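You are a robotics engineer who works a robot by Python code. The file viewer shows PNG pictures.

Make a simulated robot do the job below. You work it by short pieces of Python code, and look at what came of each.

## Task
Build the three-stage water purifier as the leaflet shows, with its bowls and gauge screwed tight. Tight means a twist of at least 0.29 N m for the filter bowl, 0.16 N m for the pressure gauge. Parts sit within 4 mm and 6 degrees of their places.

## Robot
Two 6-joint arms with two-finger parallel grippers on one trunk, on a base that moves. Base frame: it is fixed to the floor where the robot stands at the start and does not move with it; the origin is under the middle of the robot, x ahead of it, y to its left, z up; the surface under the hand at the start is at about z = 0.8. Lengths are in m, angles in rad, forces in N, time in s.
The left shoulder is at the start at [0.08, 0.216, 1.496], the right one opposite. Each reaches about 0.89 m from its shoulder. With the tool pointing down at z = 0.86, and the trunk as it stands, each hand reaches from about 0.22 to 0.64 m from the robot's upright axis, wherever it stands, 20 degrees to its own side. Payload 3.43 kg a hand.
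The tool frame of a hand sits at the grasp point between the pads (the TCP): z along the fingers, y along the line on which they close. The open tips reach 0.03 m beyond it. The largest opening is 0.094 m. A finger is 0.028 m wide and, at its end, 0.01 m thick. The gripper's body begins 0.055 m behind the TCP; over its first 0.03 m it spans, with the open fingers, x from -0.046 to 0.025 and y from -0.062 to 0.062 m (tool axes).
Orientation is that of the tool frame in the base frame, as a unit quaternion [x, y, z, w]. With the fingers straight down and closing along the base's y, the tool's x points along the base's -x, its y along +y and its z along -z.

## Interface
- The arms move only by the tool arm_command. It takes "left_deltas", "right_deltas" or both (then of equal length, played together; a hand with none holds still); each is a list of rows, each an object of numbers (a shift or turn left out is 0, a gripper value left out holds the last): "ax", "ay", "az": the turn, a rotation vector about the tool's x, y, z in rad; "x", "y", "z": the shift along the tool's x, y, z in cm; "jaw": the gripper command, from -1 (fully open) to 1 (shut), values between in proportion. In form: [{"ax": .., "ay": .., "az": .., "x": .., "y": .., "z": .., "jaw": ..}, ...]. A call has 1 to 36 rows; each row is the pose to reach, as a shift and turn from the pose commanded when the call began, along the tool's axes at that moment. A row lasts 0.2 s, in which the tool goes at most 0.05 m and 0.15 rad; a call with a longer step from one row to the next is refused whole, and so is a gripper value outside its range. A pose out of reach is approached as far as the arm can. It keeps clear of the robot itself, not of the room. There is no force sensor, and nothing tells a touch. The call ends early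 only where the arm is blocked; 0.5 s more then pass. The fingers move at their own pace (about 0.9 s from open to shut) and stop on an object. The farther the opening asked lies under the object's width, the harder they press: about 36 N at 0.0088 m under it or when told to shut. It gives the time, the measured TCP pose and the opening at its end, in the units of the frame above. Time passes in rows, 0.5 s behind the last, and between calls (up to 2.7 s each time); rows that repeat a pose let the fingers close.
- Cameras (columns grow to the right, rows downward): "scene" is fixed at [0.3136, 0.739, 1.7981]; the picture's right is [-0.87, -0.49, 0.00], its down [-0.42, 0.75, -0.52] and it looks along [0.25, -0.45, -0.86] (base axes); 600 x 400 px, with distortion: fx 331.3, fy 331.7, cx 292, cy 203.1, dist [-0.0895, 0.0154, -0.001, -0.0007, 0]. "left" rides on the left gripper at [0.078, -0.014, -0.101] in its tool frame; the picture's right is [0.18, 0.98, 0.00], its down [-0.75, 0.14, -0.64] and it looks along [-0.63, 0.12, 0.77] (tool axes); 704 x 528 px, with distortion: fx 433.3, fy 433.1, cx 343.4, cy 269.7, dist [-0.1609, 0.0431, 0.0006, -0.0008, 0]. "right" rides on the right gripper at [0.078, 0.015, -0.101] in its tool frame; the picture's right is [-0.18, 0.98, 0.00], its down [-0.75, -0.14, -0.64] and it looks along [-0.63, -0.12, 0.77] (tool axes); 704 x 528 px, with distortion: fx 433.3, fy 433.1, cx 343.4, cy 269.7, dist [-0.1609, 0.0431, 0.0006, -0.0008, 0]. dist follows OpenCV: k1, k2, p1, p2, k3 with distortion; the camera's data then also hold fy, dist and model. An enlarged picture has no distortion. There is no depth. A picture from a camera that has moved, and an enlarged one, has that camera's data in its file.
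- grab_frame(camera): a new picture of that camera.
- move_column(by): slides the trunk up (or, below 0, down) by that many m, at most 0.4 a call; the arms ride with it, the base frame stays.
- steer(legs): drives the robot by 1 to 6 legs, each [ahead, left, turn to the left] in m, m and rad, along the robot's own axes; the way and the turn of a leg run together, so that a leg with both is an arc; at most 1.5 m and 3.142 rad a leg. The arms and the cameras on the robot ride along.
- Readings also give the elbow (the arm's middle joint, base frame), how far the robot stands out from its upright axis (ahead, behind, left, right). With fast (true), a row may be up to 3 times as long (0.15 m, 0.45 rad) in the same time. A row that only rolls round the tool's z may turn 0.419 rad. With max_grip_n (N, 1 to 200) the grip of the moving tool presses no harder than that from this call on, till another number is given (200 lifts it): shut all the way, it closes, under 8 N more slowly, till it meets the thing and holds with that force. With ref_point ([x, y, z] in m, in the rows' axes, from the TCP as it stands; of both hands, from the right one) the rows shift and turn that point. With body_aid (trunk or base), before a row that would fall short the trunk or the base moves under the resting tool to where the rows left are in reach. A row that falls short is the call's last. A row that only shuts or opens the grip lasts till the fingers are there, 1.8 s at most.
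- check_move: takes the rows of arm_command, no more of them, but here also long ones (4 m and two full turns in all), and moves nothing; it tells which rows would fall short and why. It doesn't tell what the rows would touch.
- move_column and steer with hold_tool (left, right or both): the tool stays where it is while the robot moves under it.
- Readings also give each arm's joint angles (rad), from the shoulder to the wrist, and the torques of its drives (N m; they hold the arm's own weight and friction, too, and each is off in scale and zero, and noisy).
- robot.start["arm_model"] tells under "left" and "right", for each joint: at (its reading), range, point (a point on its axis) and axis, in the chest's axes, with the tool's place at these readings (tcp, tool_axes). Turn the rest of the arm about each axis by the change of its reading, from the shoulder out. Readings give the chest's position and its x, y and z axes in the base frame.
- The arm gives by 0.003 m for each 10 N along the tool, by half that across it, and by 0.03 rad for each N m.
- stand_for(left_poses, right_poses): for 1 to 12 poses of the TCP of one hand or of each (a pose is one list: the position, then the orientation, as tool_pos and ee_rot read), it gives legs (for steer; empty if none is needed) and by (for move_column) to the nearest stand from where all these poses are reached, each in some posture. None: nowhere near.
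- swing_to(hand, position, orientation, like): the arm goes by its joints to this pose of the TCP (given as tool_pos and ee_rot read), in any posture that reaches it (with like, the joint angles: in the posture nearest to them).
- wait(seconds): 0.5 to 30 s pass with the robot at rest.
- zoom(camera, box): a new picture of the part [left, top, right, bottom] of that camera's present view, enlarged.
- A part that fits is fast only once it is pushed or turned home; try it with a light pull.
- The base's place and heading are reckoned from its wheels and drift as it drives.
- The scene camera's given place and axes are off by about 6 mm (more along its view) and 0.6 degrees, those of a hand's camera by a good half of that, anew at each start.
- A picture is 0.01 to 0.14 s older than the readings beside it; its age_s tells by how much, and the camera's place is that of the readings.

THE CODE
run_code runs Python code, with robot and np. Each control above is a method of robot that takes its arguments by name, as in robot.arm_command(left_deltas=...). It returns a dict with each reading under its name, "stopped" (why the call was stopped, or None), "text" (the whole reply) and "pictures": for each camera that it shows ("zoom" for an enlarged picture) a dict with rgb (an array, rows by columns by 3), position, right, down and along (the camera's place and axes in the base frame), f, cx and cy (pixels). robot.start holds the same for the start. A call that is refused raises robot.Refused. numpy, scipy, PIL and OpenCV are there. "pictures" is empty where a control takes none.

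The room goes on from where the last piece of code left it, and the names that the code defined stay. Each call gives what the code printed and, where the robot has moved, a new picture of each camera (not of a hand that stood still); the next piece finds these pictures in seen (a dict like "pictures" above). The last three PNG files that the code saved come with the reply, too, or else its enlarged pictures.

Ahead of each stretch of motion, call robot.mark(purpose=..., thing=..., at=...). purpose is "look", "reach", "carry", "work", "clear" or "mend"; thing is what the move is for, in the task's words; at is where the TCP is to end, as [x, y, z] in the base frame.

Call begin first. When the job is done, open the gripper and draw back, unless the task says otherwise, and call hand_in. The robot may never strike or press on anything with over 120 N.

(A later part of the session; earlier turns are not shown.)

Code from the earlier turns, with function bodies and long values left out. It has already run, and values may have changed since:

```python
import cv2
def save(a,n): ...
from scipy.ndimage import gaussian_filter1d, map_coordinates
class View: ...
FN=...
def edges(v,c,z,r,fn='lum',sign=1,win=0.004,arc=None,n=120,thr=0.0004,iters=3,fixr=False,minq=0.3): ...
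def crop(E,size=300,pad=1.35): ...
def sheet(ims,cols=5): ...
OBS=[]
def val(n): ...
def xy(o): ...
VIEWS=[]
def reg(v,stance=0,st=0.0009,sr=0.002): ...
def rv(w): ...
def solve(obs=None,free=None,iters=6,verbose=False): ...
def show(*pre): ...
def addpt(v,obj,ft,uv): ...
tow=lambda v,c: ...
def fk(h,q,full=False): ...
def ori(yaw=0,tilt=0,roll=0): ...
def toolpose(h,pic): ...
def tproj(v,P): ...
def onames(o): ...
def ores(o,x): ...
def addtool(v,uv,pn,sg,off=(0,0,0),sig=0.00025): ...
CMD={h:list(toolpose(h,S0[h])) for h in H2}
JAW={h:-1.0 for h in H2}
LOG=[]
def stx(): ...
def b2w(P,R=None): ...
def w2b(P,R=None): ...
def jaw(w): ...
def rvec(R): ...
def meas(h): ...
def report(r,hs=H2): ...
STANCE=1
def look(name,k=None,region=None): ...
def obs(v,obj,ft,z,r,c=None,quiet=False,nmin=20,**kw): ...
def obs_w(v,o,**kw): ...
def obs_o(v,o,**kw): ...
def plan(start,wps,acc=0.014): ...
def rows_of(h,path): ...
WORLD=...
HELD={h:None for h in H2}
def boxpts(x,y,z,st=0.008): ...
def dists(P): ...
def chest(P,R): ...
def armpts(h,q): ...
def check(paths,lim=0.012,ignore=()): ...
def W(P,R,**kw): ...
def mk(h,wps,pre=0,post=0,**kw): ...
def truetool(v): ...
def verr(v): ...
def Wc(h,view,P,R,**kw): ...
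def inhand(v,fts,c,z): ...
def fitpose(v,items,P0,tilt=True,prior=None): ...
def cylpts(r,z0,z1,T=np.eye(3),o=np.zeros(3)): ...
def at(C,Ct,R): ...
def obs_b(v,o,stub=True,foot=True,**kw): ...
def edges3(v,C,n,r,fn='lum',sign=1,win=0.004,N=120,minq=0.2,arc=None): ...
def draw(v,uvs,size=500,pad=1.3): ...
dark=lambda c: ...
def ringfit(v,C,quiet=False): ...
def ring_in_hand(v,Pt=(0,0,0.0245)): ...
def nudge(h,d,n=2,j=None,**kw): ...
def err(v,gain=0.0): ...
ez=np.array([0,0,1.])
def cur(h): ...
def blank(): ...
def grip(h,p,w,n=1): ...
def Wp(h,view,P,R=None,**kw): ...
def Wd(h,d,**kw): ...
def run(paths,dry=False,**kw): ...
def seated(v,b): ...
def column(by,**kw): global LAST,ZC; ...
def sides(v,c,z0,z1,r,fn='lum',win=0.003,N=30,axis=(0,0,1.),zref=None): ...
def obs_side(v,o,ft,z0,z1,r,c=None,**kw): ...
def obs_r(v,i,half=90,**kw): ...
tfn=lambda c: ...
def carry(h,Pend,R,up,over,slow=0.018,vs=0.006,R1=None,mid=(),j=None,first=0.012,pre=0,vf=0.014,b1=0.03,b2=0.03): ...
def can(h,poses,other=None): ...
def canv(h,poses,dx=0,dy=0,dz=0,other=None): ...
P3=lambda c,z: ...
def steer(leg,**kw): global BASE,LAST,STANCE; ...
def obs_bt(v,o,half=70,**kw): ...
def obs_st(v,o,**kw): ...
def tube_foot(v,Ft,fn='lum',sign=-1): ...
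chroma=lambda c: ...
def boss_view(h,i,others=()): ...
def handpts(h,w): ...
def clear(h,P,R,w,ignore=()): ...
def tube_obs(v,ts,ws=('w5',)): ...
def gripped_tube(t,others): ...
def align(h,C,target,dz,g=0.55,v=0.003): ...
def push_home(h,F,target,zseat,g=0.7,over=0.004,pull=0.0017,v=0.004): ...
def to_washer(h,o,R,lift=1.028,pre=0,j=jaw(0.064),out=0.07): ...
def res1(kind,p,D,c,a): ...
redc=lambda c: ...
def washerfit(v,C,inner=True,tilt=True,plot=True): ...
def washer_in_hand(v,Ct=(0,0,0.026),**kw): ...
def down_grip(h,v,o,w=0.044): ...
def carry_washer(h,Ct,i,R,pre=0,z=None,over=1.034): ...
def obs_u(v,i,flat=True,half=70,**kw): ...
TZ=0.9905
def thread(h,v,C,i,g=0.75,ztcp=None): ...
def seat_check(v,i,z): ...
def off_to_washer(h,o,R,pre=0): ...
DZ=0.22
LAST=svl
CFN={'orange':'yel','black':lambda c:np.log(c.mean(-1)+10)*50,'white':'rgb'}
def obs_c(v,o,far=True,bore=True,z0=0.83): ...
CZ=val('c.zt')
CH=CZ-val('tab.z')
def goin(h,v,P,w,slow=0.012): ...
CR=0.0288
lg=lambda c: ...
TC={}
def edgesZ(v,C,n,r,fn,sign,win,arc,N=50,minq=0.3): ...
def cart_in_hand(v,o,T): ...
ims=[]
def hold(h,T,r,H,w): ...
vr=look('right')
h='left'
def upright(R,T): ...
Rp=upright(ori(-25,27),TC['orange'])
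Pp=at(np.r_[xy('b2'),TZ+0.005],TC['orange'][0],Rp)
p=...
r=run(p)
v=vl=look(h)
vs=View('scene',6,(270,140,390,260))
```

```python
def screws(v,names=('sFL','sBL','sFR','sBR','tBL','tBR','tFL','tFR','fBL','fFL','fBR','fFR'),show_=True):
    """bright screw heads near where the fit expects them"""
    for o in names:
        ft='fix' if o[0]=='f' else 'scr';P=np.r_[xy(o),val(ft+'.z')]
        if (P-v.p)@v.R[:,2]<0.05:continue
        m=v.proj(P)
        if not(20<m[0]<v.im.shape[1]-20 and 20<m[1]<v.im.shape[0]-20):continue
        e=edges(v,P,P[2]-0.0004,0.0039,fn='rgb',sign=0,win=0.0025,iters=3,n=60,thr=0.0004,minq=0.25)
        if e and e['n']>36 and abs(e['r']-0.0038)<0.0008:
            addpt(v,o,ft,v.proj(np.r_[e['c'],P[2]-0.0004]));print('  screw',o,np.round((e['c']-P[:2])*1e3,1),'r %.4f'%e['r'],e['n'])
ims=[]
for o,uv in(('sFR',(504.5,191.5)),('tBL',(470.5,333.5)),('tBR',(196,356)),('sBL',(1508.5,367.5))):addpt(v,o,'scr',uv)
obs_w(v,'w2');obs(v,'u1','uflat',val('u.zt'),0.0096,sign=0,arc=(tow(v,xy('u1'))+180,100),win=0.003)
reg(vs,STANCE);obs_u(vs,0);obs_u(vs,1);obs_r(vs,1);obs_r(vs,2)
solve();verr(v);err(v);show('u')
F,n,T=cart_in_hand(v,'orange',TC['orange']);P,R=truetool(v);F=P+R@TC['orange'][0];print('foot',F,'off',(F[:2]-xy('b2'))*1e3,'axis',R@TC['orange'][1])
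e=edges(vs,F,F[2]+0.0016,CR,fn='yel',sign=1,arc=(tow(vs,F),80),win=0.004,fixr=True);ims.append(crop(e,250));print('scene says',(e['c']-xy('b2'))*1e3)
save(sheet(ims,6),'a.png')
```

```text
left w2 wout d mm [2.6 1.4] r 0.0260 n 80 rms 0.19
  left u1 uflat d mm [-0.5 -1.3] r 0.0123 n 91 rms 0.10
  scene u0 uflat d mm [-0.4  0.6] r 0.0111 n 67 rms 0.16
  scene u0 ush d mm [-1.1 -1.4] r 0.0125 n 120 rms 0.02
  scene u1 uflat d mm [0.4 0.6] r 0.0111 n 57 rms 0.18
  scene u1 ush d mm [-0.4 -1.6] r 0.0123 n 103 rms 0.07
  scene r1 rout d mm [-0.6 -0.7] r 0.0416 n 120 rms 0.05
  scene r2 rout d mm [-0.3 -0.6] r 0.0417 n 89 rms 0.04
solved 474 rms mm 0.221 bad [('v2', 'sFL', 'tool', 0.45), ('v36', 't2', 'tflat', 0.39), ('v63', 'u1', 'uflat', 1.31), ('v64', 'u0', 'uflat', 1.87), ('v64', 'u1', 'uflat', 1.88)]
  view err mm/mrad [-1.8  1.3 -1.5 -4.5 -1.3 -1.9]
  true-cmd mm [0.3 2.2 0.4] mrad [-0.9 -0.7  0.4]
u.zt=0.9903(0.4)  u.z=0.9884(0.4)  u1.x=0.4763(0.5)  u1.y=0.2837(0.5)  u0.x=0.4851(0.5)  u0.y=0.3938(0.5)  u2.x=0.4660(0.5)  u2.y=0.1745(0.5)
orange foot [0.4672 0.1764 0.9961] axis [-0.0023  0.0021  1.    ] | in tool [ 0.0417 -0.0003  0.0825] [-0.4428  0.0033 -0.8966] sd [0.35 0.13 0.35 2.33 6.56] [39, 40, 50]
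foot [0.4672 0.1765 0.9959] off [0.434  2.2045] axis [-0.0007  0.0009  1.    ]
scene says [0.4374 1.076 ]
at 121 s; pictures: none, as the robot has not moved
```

```python
OBS[:]=[o for o in OBS if not(o['feat']=='uflat' and o['v'].id in('v63','v64'))];solve();err(v)
P,R=truetool(v);F=P+R@TC['orange'][0];print('off',(F[:2]-xy('b2'))*1e3)
def zdev(h):
    return ((meas(h)[0]+np.array(LAST[h+'_tool_pos']))/2-CMD[h][0])*1e3
def tau(h): return np.array(LAST[h+'_joint torques'])
def start_on(h,off,F,g=0.7,depth=0.009):
    d=np.r_[-np.asarray(off)*g,0];dz=TZ-depth-F[2];t0=tau(h);z0=zdev(h)
    r=run({h:mk(h,[Wd(h,d-0.002*ez,v=0.002,blend=0.001),Wd(h,d+dz*ez,v=0.004)])},quiet=True)
    print('started: dev',np.round(z0,1),'->',np.round(zdev(h),1),'dtau',tau(h)-t0);return F[2]+dz,(tau(h)-t0)
def lead_down(h,dz,other=None,last=0.008):
    p={h:mk(h,[Wd(h,(dz+last)*ez,v=0.016),Wd(h,dz*ez,v=0.004)])}
    if other:p.update(other)
    return run(p)
zf,dt=start_on(h,[0.0004,0.0015],F)
WT=val('boss.z')+0.003
if dt[1]>-2.5 and dt[3]>-2.5:
    r=lead_down(h,WT-0.0005-zf);vs=View('scene',6,(270,140,390,260));save(vs.im,'b.png')
```

```text
solved 474 rms mm 0.109 bad [('v2', 'sFL', 'tool', 0.44)]
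  true-cmd mm [0.6 1.  1.3] mrad [1.4 2.1 2.6]
off [0.1873 1.143 ]
started: dev [1.6 1.1 1.4] -> [-0.  -0.5  2.1] dtau [ 0.19  0.93 -0.01  0.02  0.    0.34 -0.03]
  left 11 rows; joint margin (0.374, 3, 0) near: {'held-b2': (np.float64(1.3), 10), 'body-tube2': (np.float64(9.4), 10)}
t 124.8 stopped None chest [0.1194 0.1983 1.5066]
  left cam-pose [0.4703 0.176  0.9523] -cmd mm [0.9 0.3 6.5] mrad [1.  1.6 0.2] | read-cam [-1.   1.5  0.4] [2.8 0.1 0.4] w 0.0607
     q [-0.829 -0.218  0.     1.878 -0.182 -1.236  0.407] tau [ 1.    5.87  0.17  6.27 -0.42  0.64 -0.03]
at 125 s; pictures: scene, left, b.png
```

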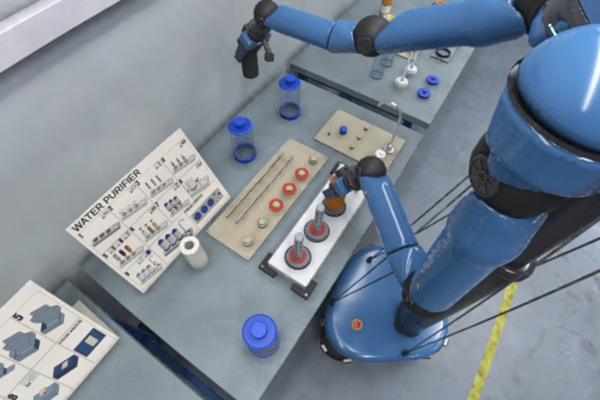

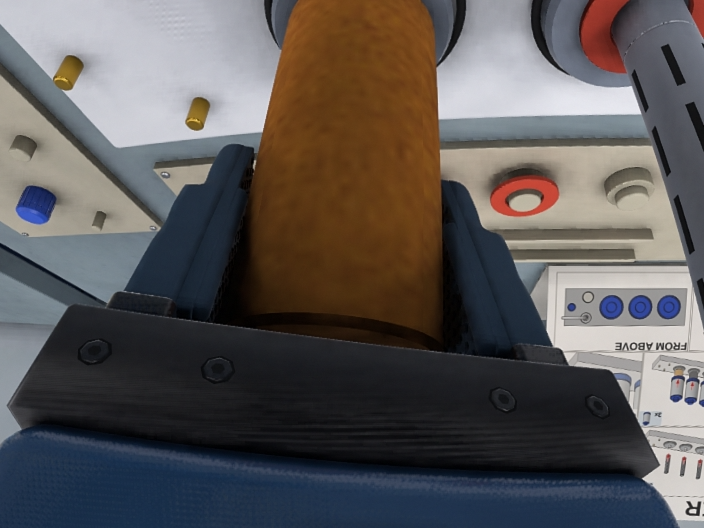

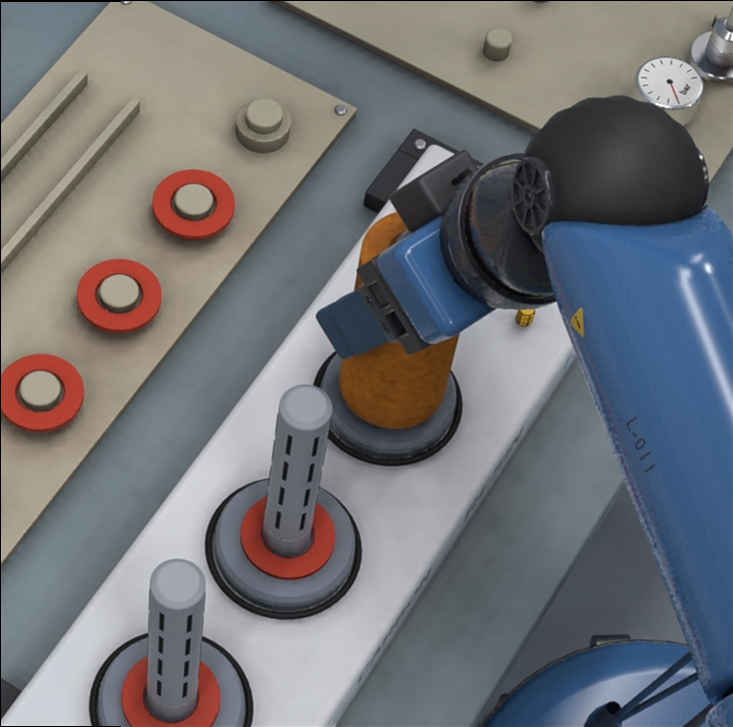

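```python
v=look(h);ims=[];obs_w(v,'w2');screws(v)
for i in(1,2):obs(v,'r%d'%i,'rout',val('r.z'),0.042,fn=dark,sign=-1,win=0.004)
obs(v,'b1','bosstop',val('boss.z'),val('boss.rt'),sign=-1,arc=(tow(v,xy('b1'))+180,55),win=0.003)
solve();verr(v);err(v);F,n,T=cart_in_hand(v,'orange',TC['orange']);print('foot above washer mm',(F[2]-WT)*1e3,'off',(F[:2]-xy('b2'))*1e3)
reg(vs,STANCE);e=edges(vs,xy('b2'),WT+0.0016,CR,fn='yel',sign=1,arc=(tow(vs,F),80),win=0.005,fixr=True);ims.append(crop(e,250));print('scene, as if seated',(e['c']-xy('b2'))*1e3)
print(fk(h,np.array(LAST['left_joint angles']))[0],chest(*CMD[h])[0]);save(sheet(ims,6),'a.png')
```

```text
left w2 wout d mm [-0.6 -1.3] r 0.0245 n 61 rms 0.18
  left r1 rout d mm [1.2 1.7] r 0.0444 n 26 rms 0.11
  left r2 rout d mm [ 2.  -1.3] r 0.0422 n 35 rms 0.06
  left b1 bosstop d mm [-2.9  0.2] r 0.0401 n 31 rms 0.08
solved 480 rms mm 0.109 bad [('v2', 'sFL', 'tool', 0.44), ('v24', 'w4', 'wout', 0.4)]
  view err mm/mrad [-1.3  0.9 -0.8  0.  -0.9  0.1]
  true-cmd mm [-0.4  1.3  5.7] mrad [1.1 0.7 0.3]
orange foot [0.4668 0.1744 0.8593] axis [-0.0071  0.0016  1.    ] | in tool [ 0.0411 -0.0002  0.0827] [-0.4371  0.0021 -0.8994] sd [0.35 0.13 0.36 2.32 6.53] [40, 39, 50]
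foot above washer mm 4.303974720986092 off [-0.2322  0.1338]
scene, as if seated [-0.3534 -1.0745]
[ 0.3498 -0.0273 -0.5537] [ 0.3495 -0.028  -0.5596]
at 125 s; pictures: none, as the robot has not moved
```

```python
print(LOG[-1][:900]);z0=truetool(v)[0][2];t0=tau(h)
r=nudge(h,[0,0,-0.004],n=3)
v=look(h);ims=[];obs_w(v,'w2')
for i in(1,2):obs(v,'r%d'%i,'rout',val('r.z'),0.042,fn=dark,sign=-1,win=0.004)
solve();err(v);F,n,T=cart_in_hand(v,'orange',TC['orange']);print('moved',(truetool(v)[0][2]-z0)*1e3,'foot above washer mm',(F[2]-WT)*1e3,'dtau',tau(h)-t0)
vs=View('scene',6,(290,160,390,240));reg(vs,STANCE);e=edges(vs,xy('b2'),WT+0.0016,CR,fn='yel',sign=1,arc=(tow(vs,F),80),win=0.005,fixr=True);ims.append(crop(e,400));print('scene, as if seated',(e['c']-xy('b2'))*1e3);save(sheet(ims[-2:]),'a.png')
```

```text
t: 124.8
left_tool_pos: [0.4693, 0.1775, 0.9527]
left_ee_rot: [0.21, 0.951, -0.046, 0.222]
left_gripper_width: 0.0607
left_joint angles: [-0.829, -0.218, 0.0, 1.878, -0.182, -1.236, 0.407]
left_joint torques: [1.0, 5.87, 0.17, 6.27, -0.42, 0.64, -0.03]
left_elbow: [0.168, 0.4475, 1.1463]
right_tool_pos: [0.9419, -0.0734, 1.1156]
right_ee_rot: [0.148, 0.947, -0.043, 0.281]
right_gripper_width: 0.0616
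right_joint angles: [0.051, 0.946, 0.0, 0.628, -0.169, -1.021, 0.318]
right_joint torques: [0.0, 29.32, -0.41, 9.96, -0.12, 0.9, -0.08]
right_elbow: [0.5123, -0.0272, 1.3254]
left joints allow a turn about the tool's z of: [3.316, -2.618]
trunk travel left (down, up): [-0.838, 0.002]
robot x, y, heading: [0.1188, 0.1974, 0.011]
stands out: [0.857, 0.41, 0.35, 0.355]
chest position: [0.1194, 0.1983, 1.5066]
chest axes: [[0.9999, 0.0128, -0.0001], [-0.0128, 0.9999, 0.0], [0.0001, 0.0, 1.0]]
  left 3 rows; joint margin (0.711, 3, 0) near: {'body-tube2': (np.float64(5.5), 2), 'held-b2': (np.float64(-2.7), 2)}
t 125.5 stopped None chest [0.1185 0.1998 1.5061]
  left cam-pose [0.4698 0.1764 0.9516] -cmd mm [0.4 0.7 9.8] mrad [ 3.4 -5.5  3.2] | read-cam [-1.   0.9  0.9] [-1.7 -0.7 -0.8] w 0.0607
     q [-0.834 -0.218  0.     1.874 -0.19  -1.232  0.414] tau [-0.1   2.24  0.58  0.98  0.74 -0.28  0.14]
  left w2 wout d mm [-0.9 -0.2] r 0.0244 n 61 rms 0.16
  left r1 rout d mm [0.3 3.3] r 0.0453 n 27 rms 0.14
  left r2 rout d mm [ 1.7 -0.3] r 0.0420 n 36 rms 0.06
solved 486 rms mm 0.111 bad [('v2', 'sFL', 'tool', 0.44), ('v24', 'w4', 'wout', 0.41)]
  true-cmd mm [-0.7  0.9  9.5] mrad [ 1.9 -5.1  2.1]
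orange foot [0.4666 0.1743 0.859 ] axis [-0.0102 -0.0001  0.9999] | in tool [ 0.0413 -0.0002  0.0826] [-0.4397  0.0025 -0.8981] sd [0.35 0.13 0.36 2.32 6.61] [40, 39, 50]
moved -0.19900389090765636 foot above washer mm 4.046762576723206 dtau [-1.1  -3.63  0.41 -5.29  1.16 -0.92  0.17]
scene, as if seated [-0.4531 -1.0868]
at 126 s; pictures: scene, a.png
```

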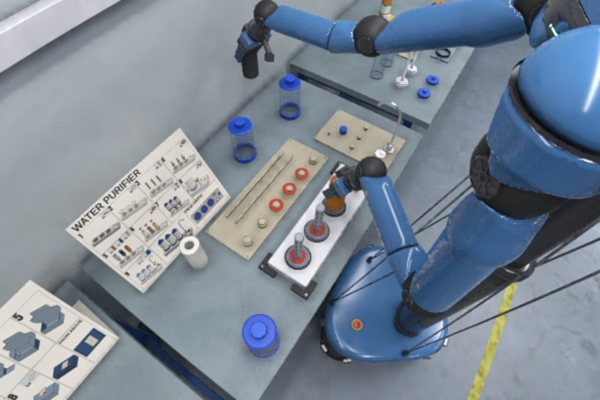

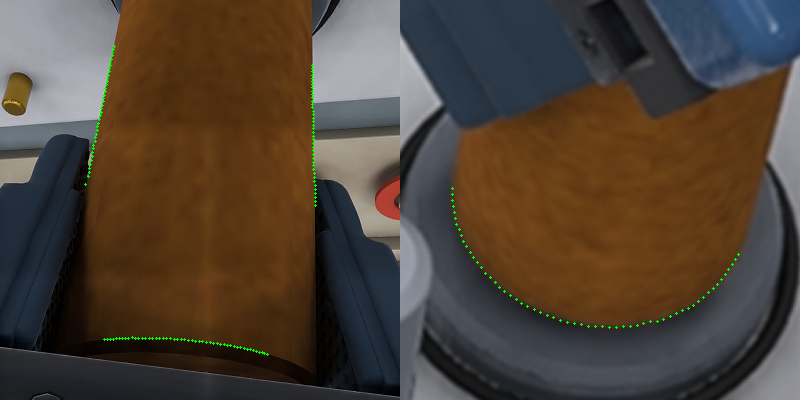

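```python
robot.mark(purpose='clear',thing='orange cartridge',at=(CMD[h][0]+[-0.03,0.015,0.07]).tolist())
P0,Q0=CMD[h];r=run({h:[(P0+0.004*ez,Q0,JAW[h]),(P0+0.0075*ez,Q0,jaw(0.08)),(P0+0.0075*ez,Q0,jaw(0.08))]});HELD[h]=None
vs=View('scene',6,(290,160,390,240));reg(vs,STANCE);ims=[];e=edges(vs,xy('b2'),WT+0.0016,CR,fn='yel',sign=1,arc=(tow(vs,F),80),win=0.005,fixr=True);ims.append(crop(e,400));print('scene, as if seated',(e['c']-xy('b2'))*1e3)
v=look(h);obs_w(v,'w2')
for i in(1,2):obs(v,'r%d'%i,'rout',val('r.z'),0.042,fn=dark,sign=-1,win=0.004)
solve();err(v);P,R=truetool(v);F,n,T=cart_in_hand(v,'orange',(R.T@(F-P),R.T@ez));print('foot above washer mm',(F[2]-WT)*1e3);save(sheet([ims[0],ims[-1]]),'a.png')
```

```text
left 3 rows; joint margin (0.695, 3, 1) near: {'body-tube2': (np.float64(9.4), 0), 'held-b2': (np.float64(1.3), 0)}
t 126.5 stopped None chest [0.1186 0.201  1.5073]
  left cam-pose [0.4711 0.1754 0.9512] -cmd mm [ 1.7 -0.3  1.8] mrad [-0.9  2.   3. ] | read-cam [-1.4  1.7  1.1] [-0.4 -1.1  0.6] w 0.0799
     q [-0.827 -0.218  0.     1.876 -0.18  -1.236  0.407] tau [ 0.76  5.77 -0.45  6.71 -0.33  0.54 -0.07]
scene, as if seated [-0.4366 -1.1541]
  left w2 wout d mm [-1.5 -1.1] r 0.0242 n 55 rms 0.17
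  left r1 rout d mm [0.8 0.7] r 0.0436 n 26 rms 0.05
  left r2 rout d mm [ 1.8 -1.1] r 0.0420 n 37 rms 0.11
solved 492 rms mm 0.122 bad [('v2', 'sFL', 'tool', 0.44), ('v24', 'w4', 'wout', 0.41), ('v70', 'w2', 'wout', 0.84)]
  true-cmd mm [0.3 0.6 1.8] mrad [-0.6  2.3  2. ]
orange foot [0.4664 0.1742 0.8588] axis [-0.0048  0.002   1.    ] | in tool [ 0.042  -0.      0.0822] [-0.4382  0.0013 -0.8989] sd [0.35 0.12 0.35 2.24 6.35] [35, 40, 50]
foot above washer mm 3.8148415592056395
at 127 s; pictures: scene, left, a.png
```

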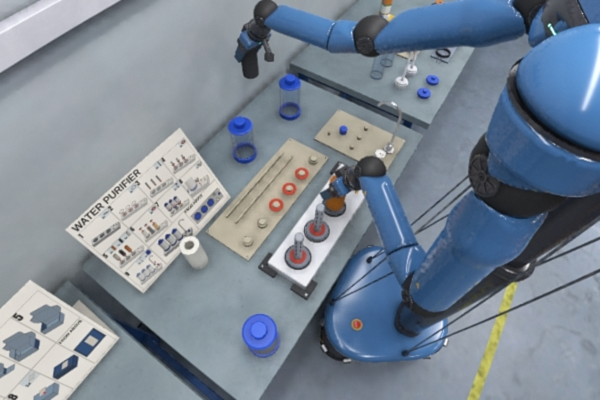

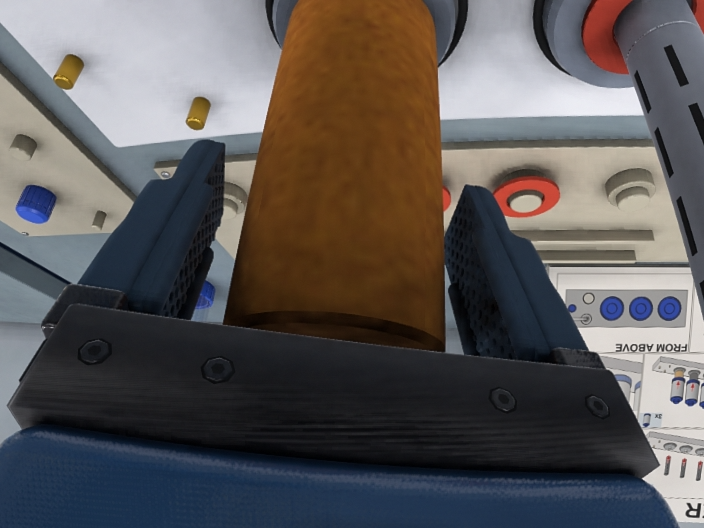

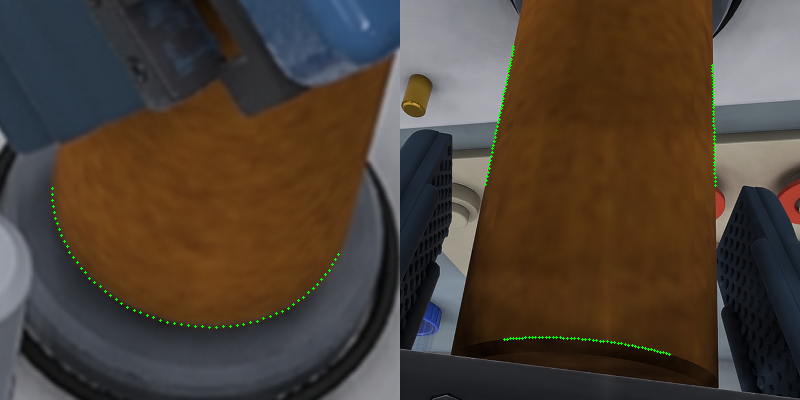

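```python
OBS[:]=[o for o in OBS if not(o['v'].id in('v70','v68','v66') and o['feat']=='wout')];solve()
def findview(name,P):
    return min((v for v in VIEWS if v.name==name),key=lambda v:np.linalg.norm(toolpose(name,v.base)[0]-P))
va=findview('left',[0.6606,0.4171,0.8492]);print(va.id)
a=va.im[230:370,1060:1200].repeat(5,0).repeat(5,1)
b=va.im[60:560,1400:1650];b=cv2.resize((255*(b/255.)**0.6).astype(np.uint8),None,fx=1.4,fy=1.4)
save(sheet([a,b],2),'a.png')
for z in(0.797,0.799,0.801,0.803):print(z,va.proj(np.r_[va.onz(np.array([1155.,288]),val('brd.z'))[:2],z]))
show('brd','scr','tab','c.','boss','h.z','w.','u.')
```

```text
solved 492 rms mm 0.111 bad [('v2', 'sFL', 'tool', 0.44), ('v24', 'w4', 'wout', 0.41)]
v43
0.797 [1136.1315  267.803 ]
0.799 [1139.7026  271.6255]
0.801 [1143.3508  275.5306]
0.803 [1147.0787  279.521 ]
w.z0=0.8188(0.4)  w.z1=0.8220(0.4)  w.r=0.0249(0.0)  scr.z=0.8068(0.5)  boss.z=0.8525(0.4)  boss.r=0.0371(0.1)  h.z=0.8387(0.4)  tab.z=0.8003(0.4)  c.z=0.9210(0.0)  c.r=0.0288(0.1)  c.ri=0.0136(0.1)  c.zc=0.9217(0.4)  boss.rt=0.0350(0.0)  brd.z=0.8071(0.5)  u.zt=0.9912(0.4)  u.z=0.9888(0.4)  c.zt=0.9231(0.5)  c.rt=0.0272(0.3)  c.zb=0.9212(0.4)
at 127 s; pictures: a.png
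```

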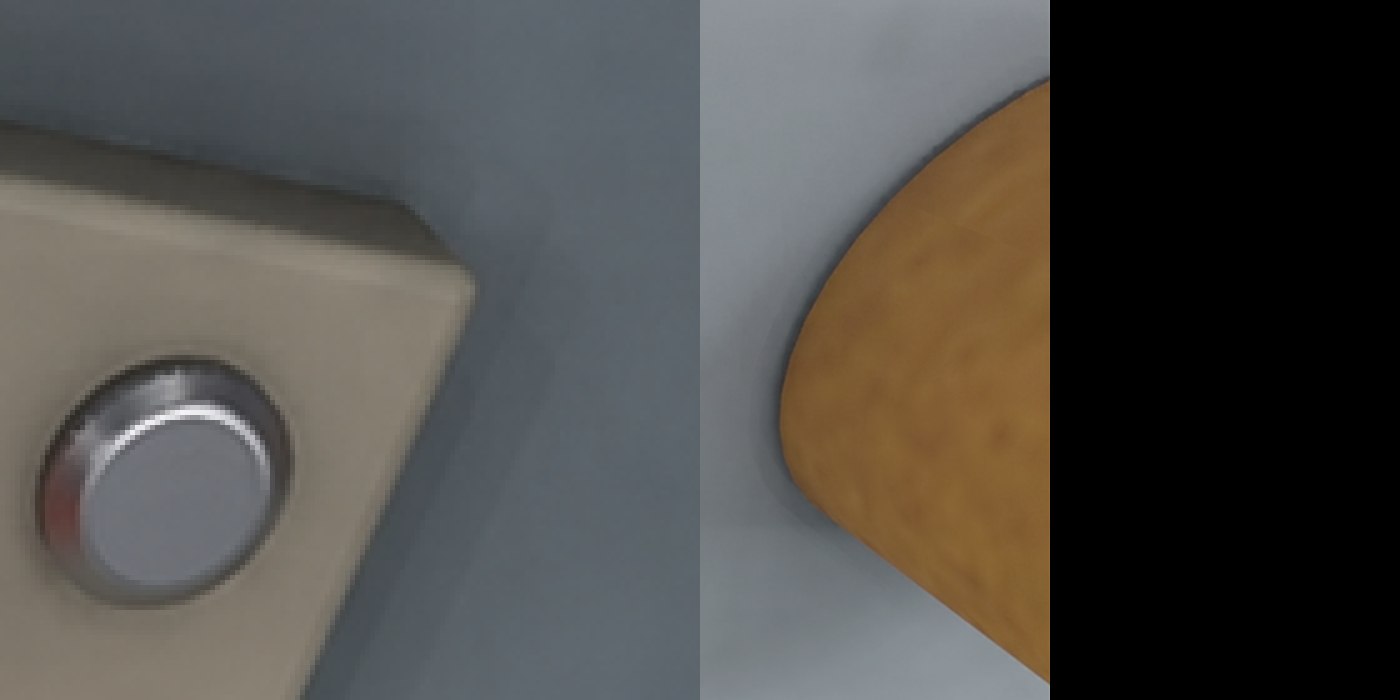

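```python
FS=0.8587;CTOP=FS+CH   # seated foot (shoulder) and top of a cartridge
WORLD['cart2']=(*xy('b2'),CR,0.8,CTOP);err(v,0.5)
Rw=ori(10,18);Pw=np.r_[xy('white'),CZ-0.030];Pw0=Pw-0.075*Rw[:,2]
P0,Q0=cur('left')
pl=mk('left',[W(P0+0.035*ez-0.01*Q0[:,2],Q0,v=0.02),W(P0+0.085*ez-0.02*Q0[:,2],Q0,blend=0.025),W([0.58,0.40,1.045],ori(-5,22),blend=0.1),W(Pw0+0.025*ez,Rw,blend=0.025),W(Pw0,Rw,v=0.012)])
Rp=upright(ori(35,33),TC['black']);Pp=at(np.r_[xy('b1'),TZ+0.0075],TC['black'][0],Rp)
pr=mk('right',[W([0.62,0.16,1.118],upright(ori(15,33),TC['black']),blend=0.12),W(Pp+0.022*ez,Rp,blend=0.012),W(Pp+0.010*ez,Rp),W(Pp,Rp,v=0.005)],pre=2)
print(canv('left',[([0.6,0.4,1.05],Rw),(Pw,Rw),([0.65,0.47,1.11],Rw),(np.r_[xy('b0'),1.11],ori(-5,18)),(np.r_[xy('b0'),0.95],ori(-5,18))]))
run({'left':pl,'right':pr},dry=True);blank()
```

```text
true-cmd mm [0.6 0.6 1.7] mrad [-0.7  3.3  3.1]
ok
  left 19 rows; joint margin (0.359, 3, 5) near: {'finger-cart2': (np.float64(10.5), 0)}
  right 22 rows; joint margin (0.271, 3, 1) near: {}
check_move: every row is in reach
at 127 s; pictures: scene, a.png
```

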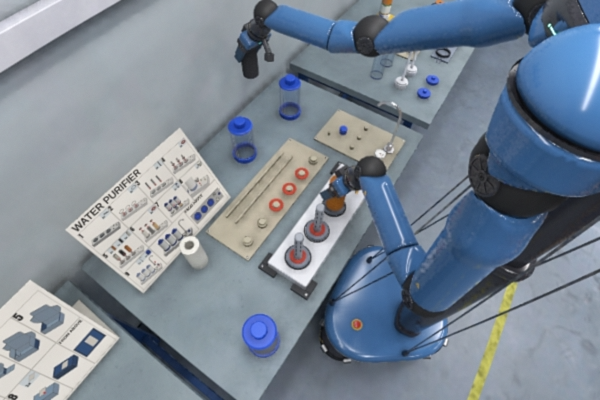

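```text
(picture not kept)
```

```python
robot.mark(purpose='carry',thing='black cartridge',at=w2b(Pp-0.14*ez).tolist())
r=run({'left':pl,'right':pr});vl=look('left');vr=look('right');vs=View('scene',6,(260,150,380,290));reg(vs,STANCE)
save(np.vstack([vl.im[:700,:1640],vr.im[:700,:1640]]),'a.png');save(vs.im,'b.png')
```

```text
left 22 rows; joint margin (0.359, 3, 5) near: {'finger-cart2': (np.float64(10.5), 0)}
  right 22 rows; joint margin (0.271, 3, 1) near: {}
t 131.2 stopped None chest [0.1184 0.2013 1.5074]
  left cam-pose [0.7422 0.5431 0.9664] -cmd mm [1.9 0.9 2.1] mrad [ 0.4 -1.1 -1.7] | read-cam [-2.   1.2 -0.2] [ 2.2 -1.   1.3] w 0.0799
     q [ 0.225  0.401  0.     1.204  0.019 -1.292 -0.065] tau [ 0.13 17.28 -0.51  6.36 -0.14  0.35 -0.09]
  right cam-pose [0.4785 0.2918 1.0951] -cmd mm [-0.3  4.6  2.1] mrad [-0.  -2.2 -1.2] | read-cam [ 1.4 -0.9  0.7] [ 0.4  0.9 -0.1] w 0.0616
     q [-0.904 -0.07   0.     2.159 -0.166 -1.534  0.264] tau [-0.04  9.32 -0.6  10.03 -0.13  0.88 -0.05]
at 131 s; pictures: scene, right, left, a.png, b.png
```

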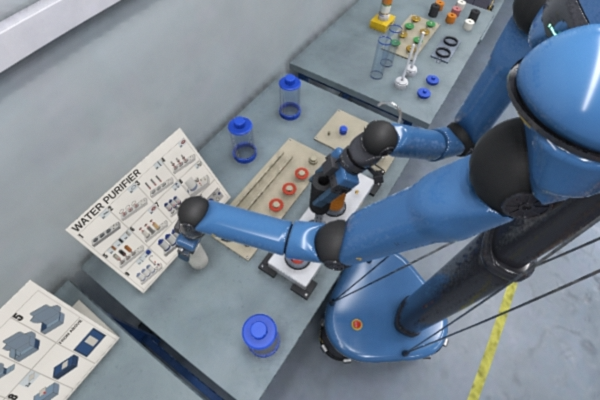

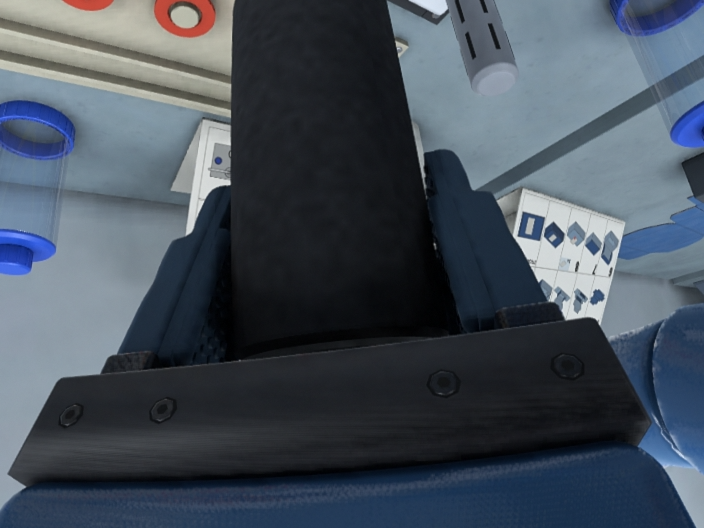

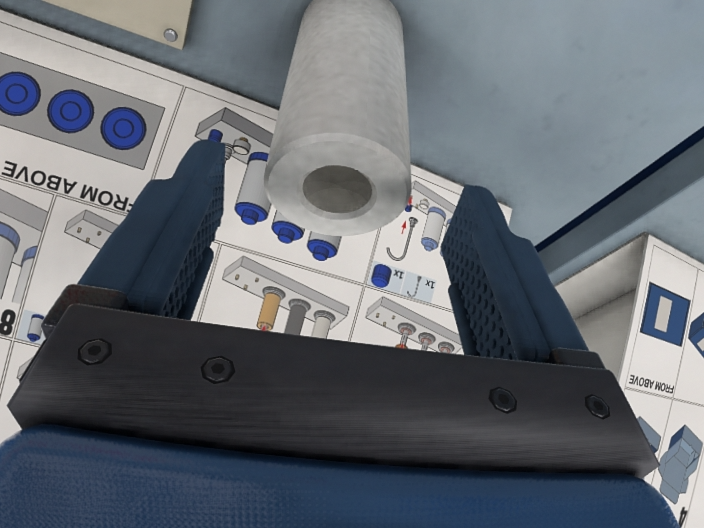

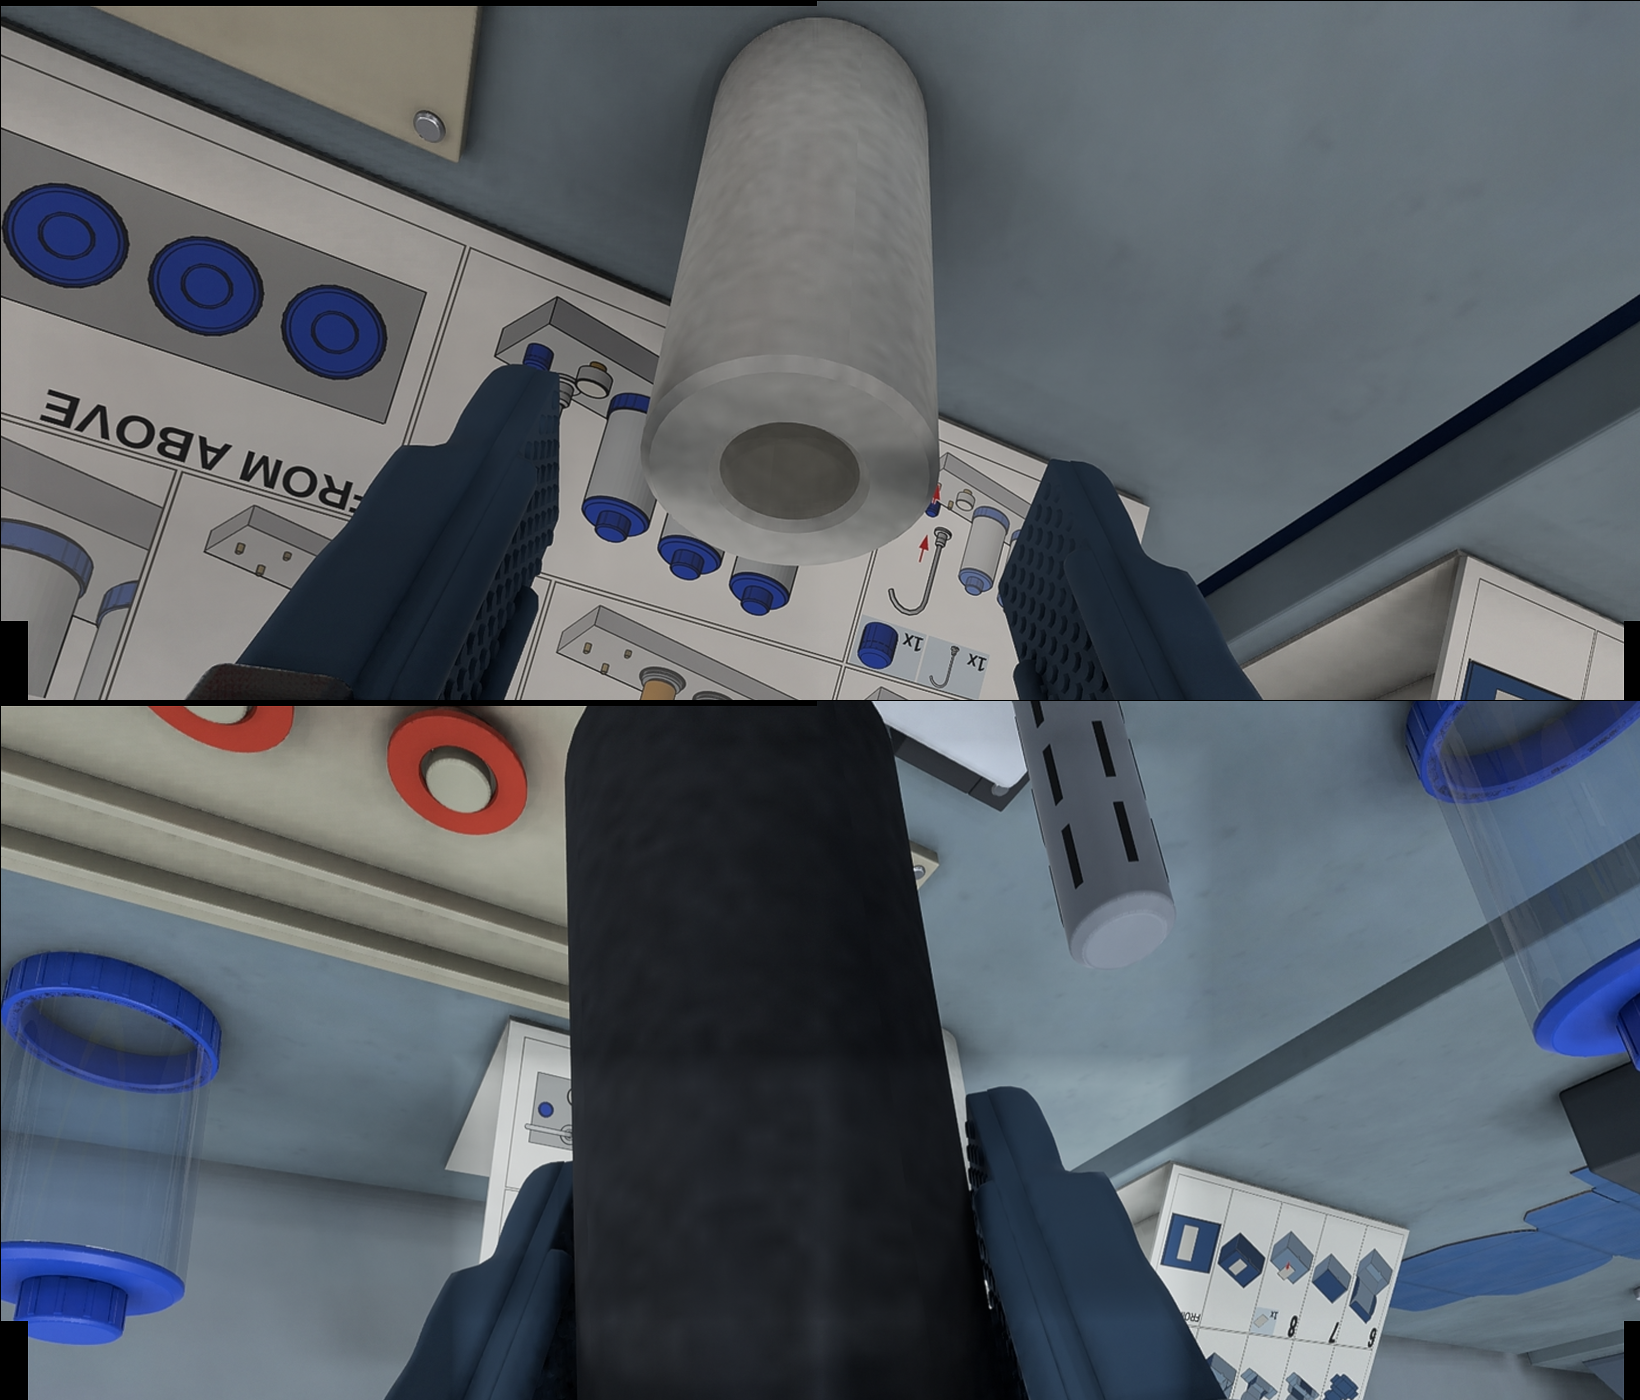

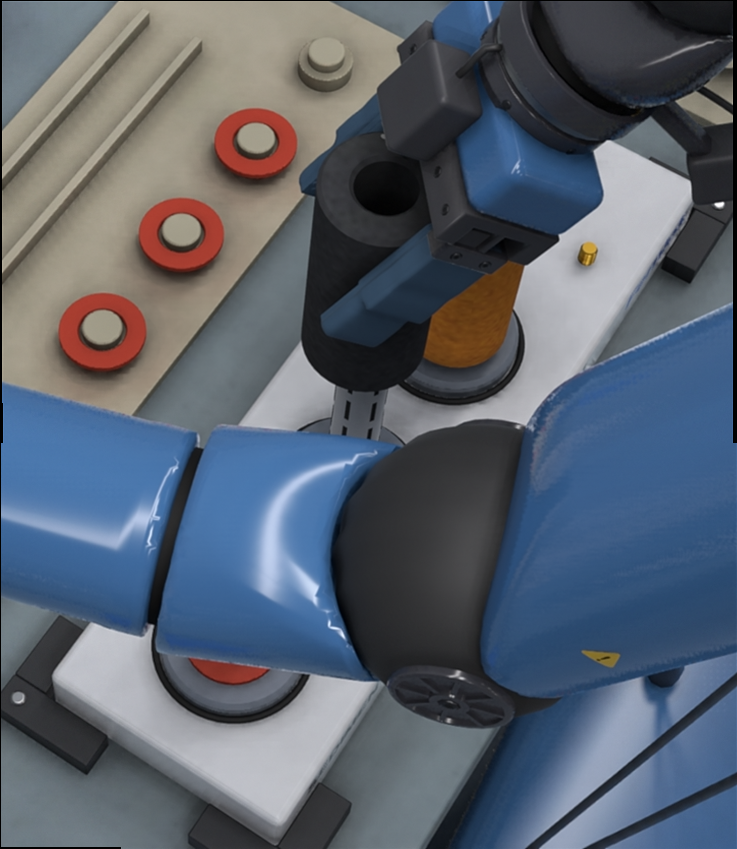

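```python
ims=[];v=vr;vK=vr
obs_w(v,'w2');obs_w(v,'w3');obs(v,'u0','uflat',val('u.zt'),0.0096,sign=0,arc=(tow(v,xy('u0')),100),win=0.003);obs(v,'u0','ush',val('u.z'),0.0125,sign=1,arc=(tow(v,xy('u0')),60),win=0.003)
addpt(vl,'sBL','scr',(429,127));t=tow(vl,xy('white'));obs(vl,'white','cbot',val('tab.z'),CR,sign=1,arc=(t,75),win=0.004);obs(vl,'white','cbore',val('c.zb'),0.0136,sign=-1,arc=(t+180,80),win=0.004)
solve();verr(vr);err(vr);err(vl)
F,n,T=cart_in_hand(vr,'black',TC['black']);P,R=truetool(vr);F=P+R@TC['black'][0];print('foot',F,'off',(F[:2]-xy('b1'))*1e3,'axis',R@TC['black'][1])
e=edges(vs,F,F[2],CR,fn=lg,sign=-1,arc=(tow(vs,F),80),win=0.004,fixr=True);ims.append(crop(e,250));print('scene says',(e['c']-xy('b1'))*1e3)
save(sheet(ims,4),'a.png')
```

```text
right w2 wout d mm [0.9 1.9] r 0.0252 n 75 rms 0.12
  right w3 wout d mm [1.  1.5] r 0.0251 n 46 rms 0.04
  right u0 uflat d mm [-0.3  1.5] r 0.0099 n 97 rms 0.15
  right u0 ush d mm [-1.7  0.5] r 0.0122 n 120 rms 0.14
  left white cbot d mm [1.8 0.5] r 0.0289 n 120 rms 0.04
  left white cbore d mm [2.2 0.6] r 0.0137 n 120 rms 0.02
solved 504 rms mm 0.114 bad [('v2', 'sFL', 'tool', 0.44), ('v24', 'w4', 'wout', 0.41)]
  view err mm/mrad [ 1.  -0.2  0.5 -2.3  1.9 -2.7]
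  true-cmd mm [0.8 4.  2.2] mrad [-2.3 -0.2 -4. ]
  true-cmd mm [0.8 0.7 1.3] mrad [ 0.4  0.3 -1.8]
black foot [0.4771 0.2876 1.0001] axis [0.0026 0.0046 1.    ] | in tool [ 0.0523 -0.0001  0.0794] [-0.5468 -0.0006 -0.8373] sd [0.27 0.14 0.22 2.59 4.96] [37, 36, 47]
foot [0.4772 0.2877 1.0002] off [0.8384 3.7299] axis [-0.0002  0.0023  1.    ]
scene says [1.1299 3.1218]
at 131 s; pictures: a.png
```

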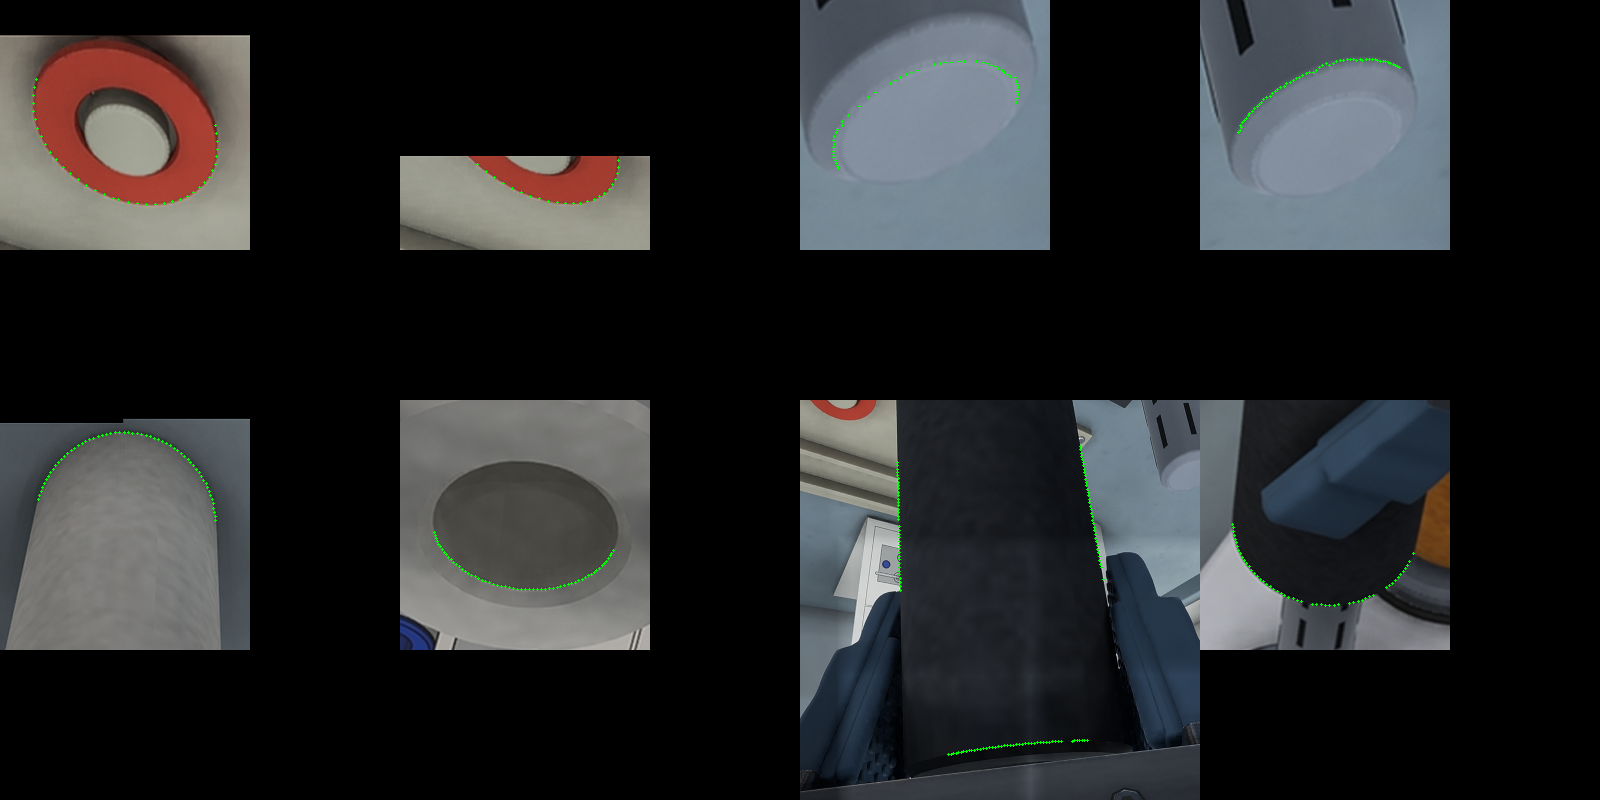

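```python
h='right';zf,dt=start_on(h,[0.0009,0.0035],F,g=0.75)
if dt[1]>-2.5 and dt[3]>-2.5:
    Pw=np.r_[xy('white'),CZ-0.030];del WORLD['white'];err(vl,0.5)
    r=lead_down(h,FS+0.0003-zf,other={'left':goin('left',vl,Pw,0.047)})
    vs=View('scene',6,(280,170,380,250));reg(vs,STANCE);vl=look('left');vr=look('right');save(vs.im,'b.png')
    ims=[];F,n,T=cart_in_hand(vr,'black',TC['black']);print('foot above seat mm',(F[2]-FS)*1e3)
    P,R=truetool(vl);TC['white']=(R.T@(np.r_[xy('white'),val('tab.z')]-P),R.T@ez);print(TC['white']);F,n,T=cart_in_hand(vl,'white',TC['white']);save(sheet(ims),'a.png')
```

```text
started: dev [0.4 4.1 2.4] -> [0.1 3.2 2.2] dtau [-0.14  0.78  0.05 -0.33 -0.09 -0.01  0.  ]
  true-cmd mm [0.8 0.7 1.3] mrad [ 0.4  0.3 -1.8]
  left 10 rows; joint margin (0.334, 3, 9) near: {}
  right 10 rows; joint margin (0.46, 3, 0) near: {'body-cart2': (np.float64(2.9), 9), 'held-b1': (np.float64(5.2), 9)}
t 135.7 stopped None chest [0.12   0.2    1.5064]
  right cam-pose [0.4783 0.2888 0.955 ] -cmd mm [0.2 4.2 3.2] mrad [-1.4 -3.8 -1.1] | read-cam [ 0.9 -1.2  0.5] [ 1.7  2.5 -0.3] w 0.0616
     q [-0.895 -0.147  0.     1.785 -0.182 -1.089  0.335] tau [-0.16  8.6  -0.84 10.51 -0.14  0.87 -0.05]
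  left cam-pose [0.7631 0.5448 0.8941] -cmd mm [ 0.4 -1.2  1.8] mrad [ 1.4 -1.8 -0. ] | read-cam [-1.1  0.4  0.7] [-1.  -0.6  0.2] w 0.0604
     q [ 0.218  0.562  0.     0.707  0.019 -0.953 -0.065] tau [ 0.21 18.98 -0.31  6.06 -0.14  0.33 -0.02]
black foot [0.4763 0.2855 0.8602] axis [-0.0057  0.0007  1.    ] | in tool [ 0.052  -0.0002  0.0793] [-0.542  -0.0003 -0.8404] sd [0.26 0.14 0.22 2.46 4.81] [37, 37, 50]
foot above seat mm 1.4589572484372537
(array([0.0289, 0.0014, 0.0892]), array([-0.3108,  0.0013, -0.9505]))
white foot [0.7621 0.5413 0.8003] axis [ 0.0013 -0.0015  1.    ] | in tool [ 0.0288 -0.0001  0.0892] [-0.3117 -0.0004 -0.9502] sd [0.36 0.13 0.49 2.42 6.75] [37, 27, 46]
at 136 s; pictures: scene, right, left, b.png, a.png
```

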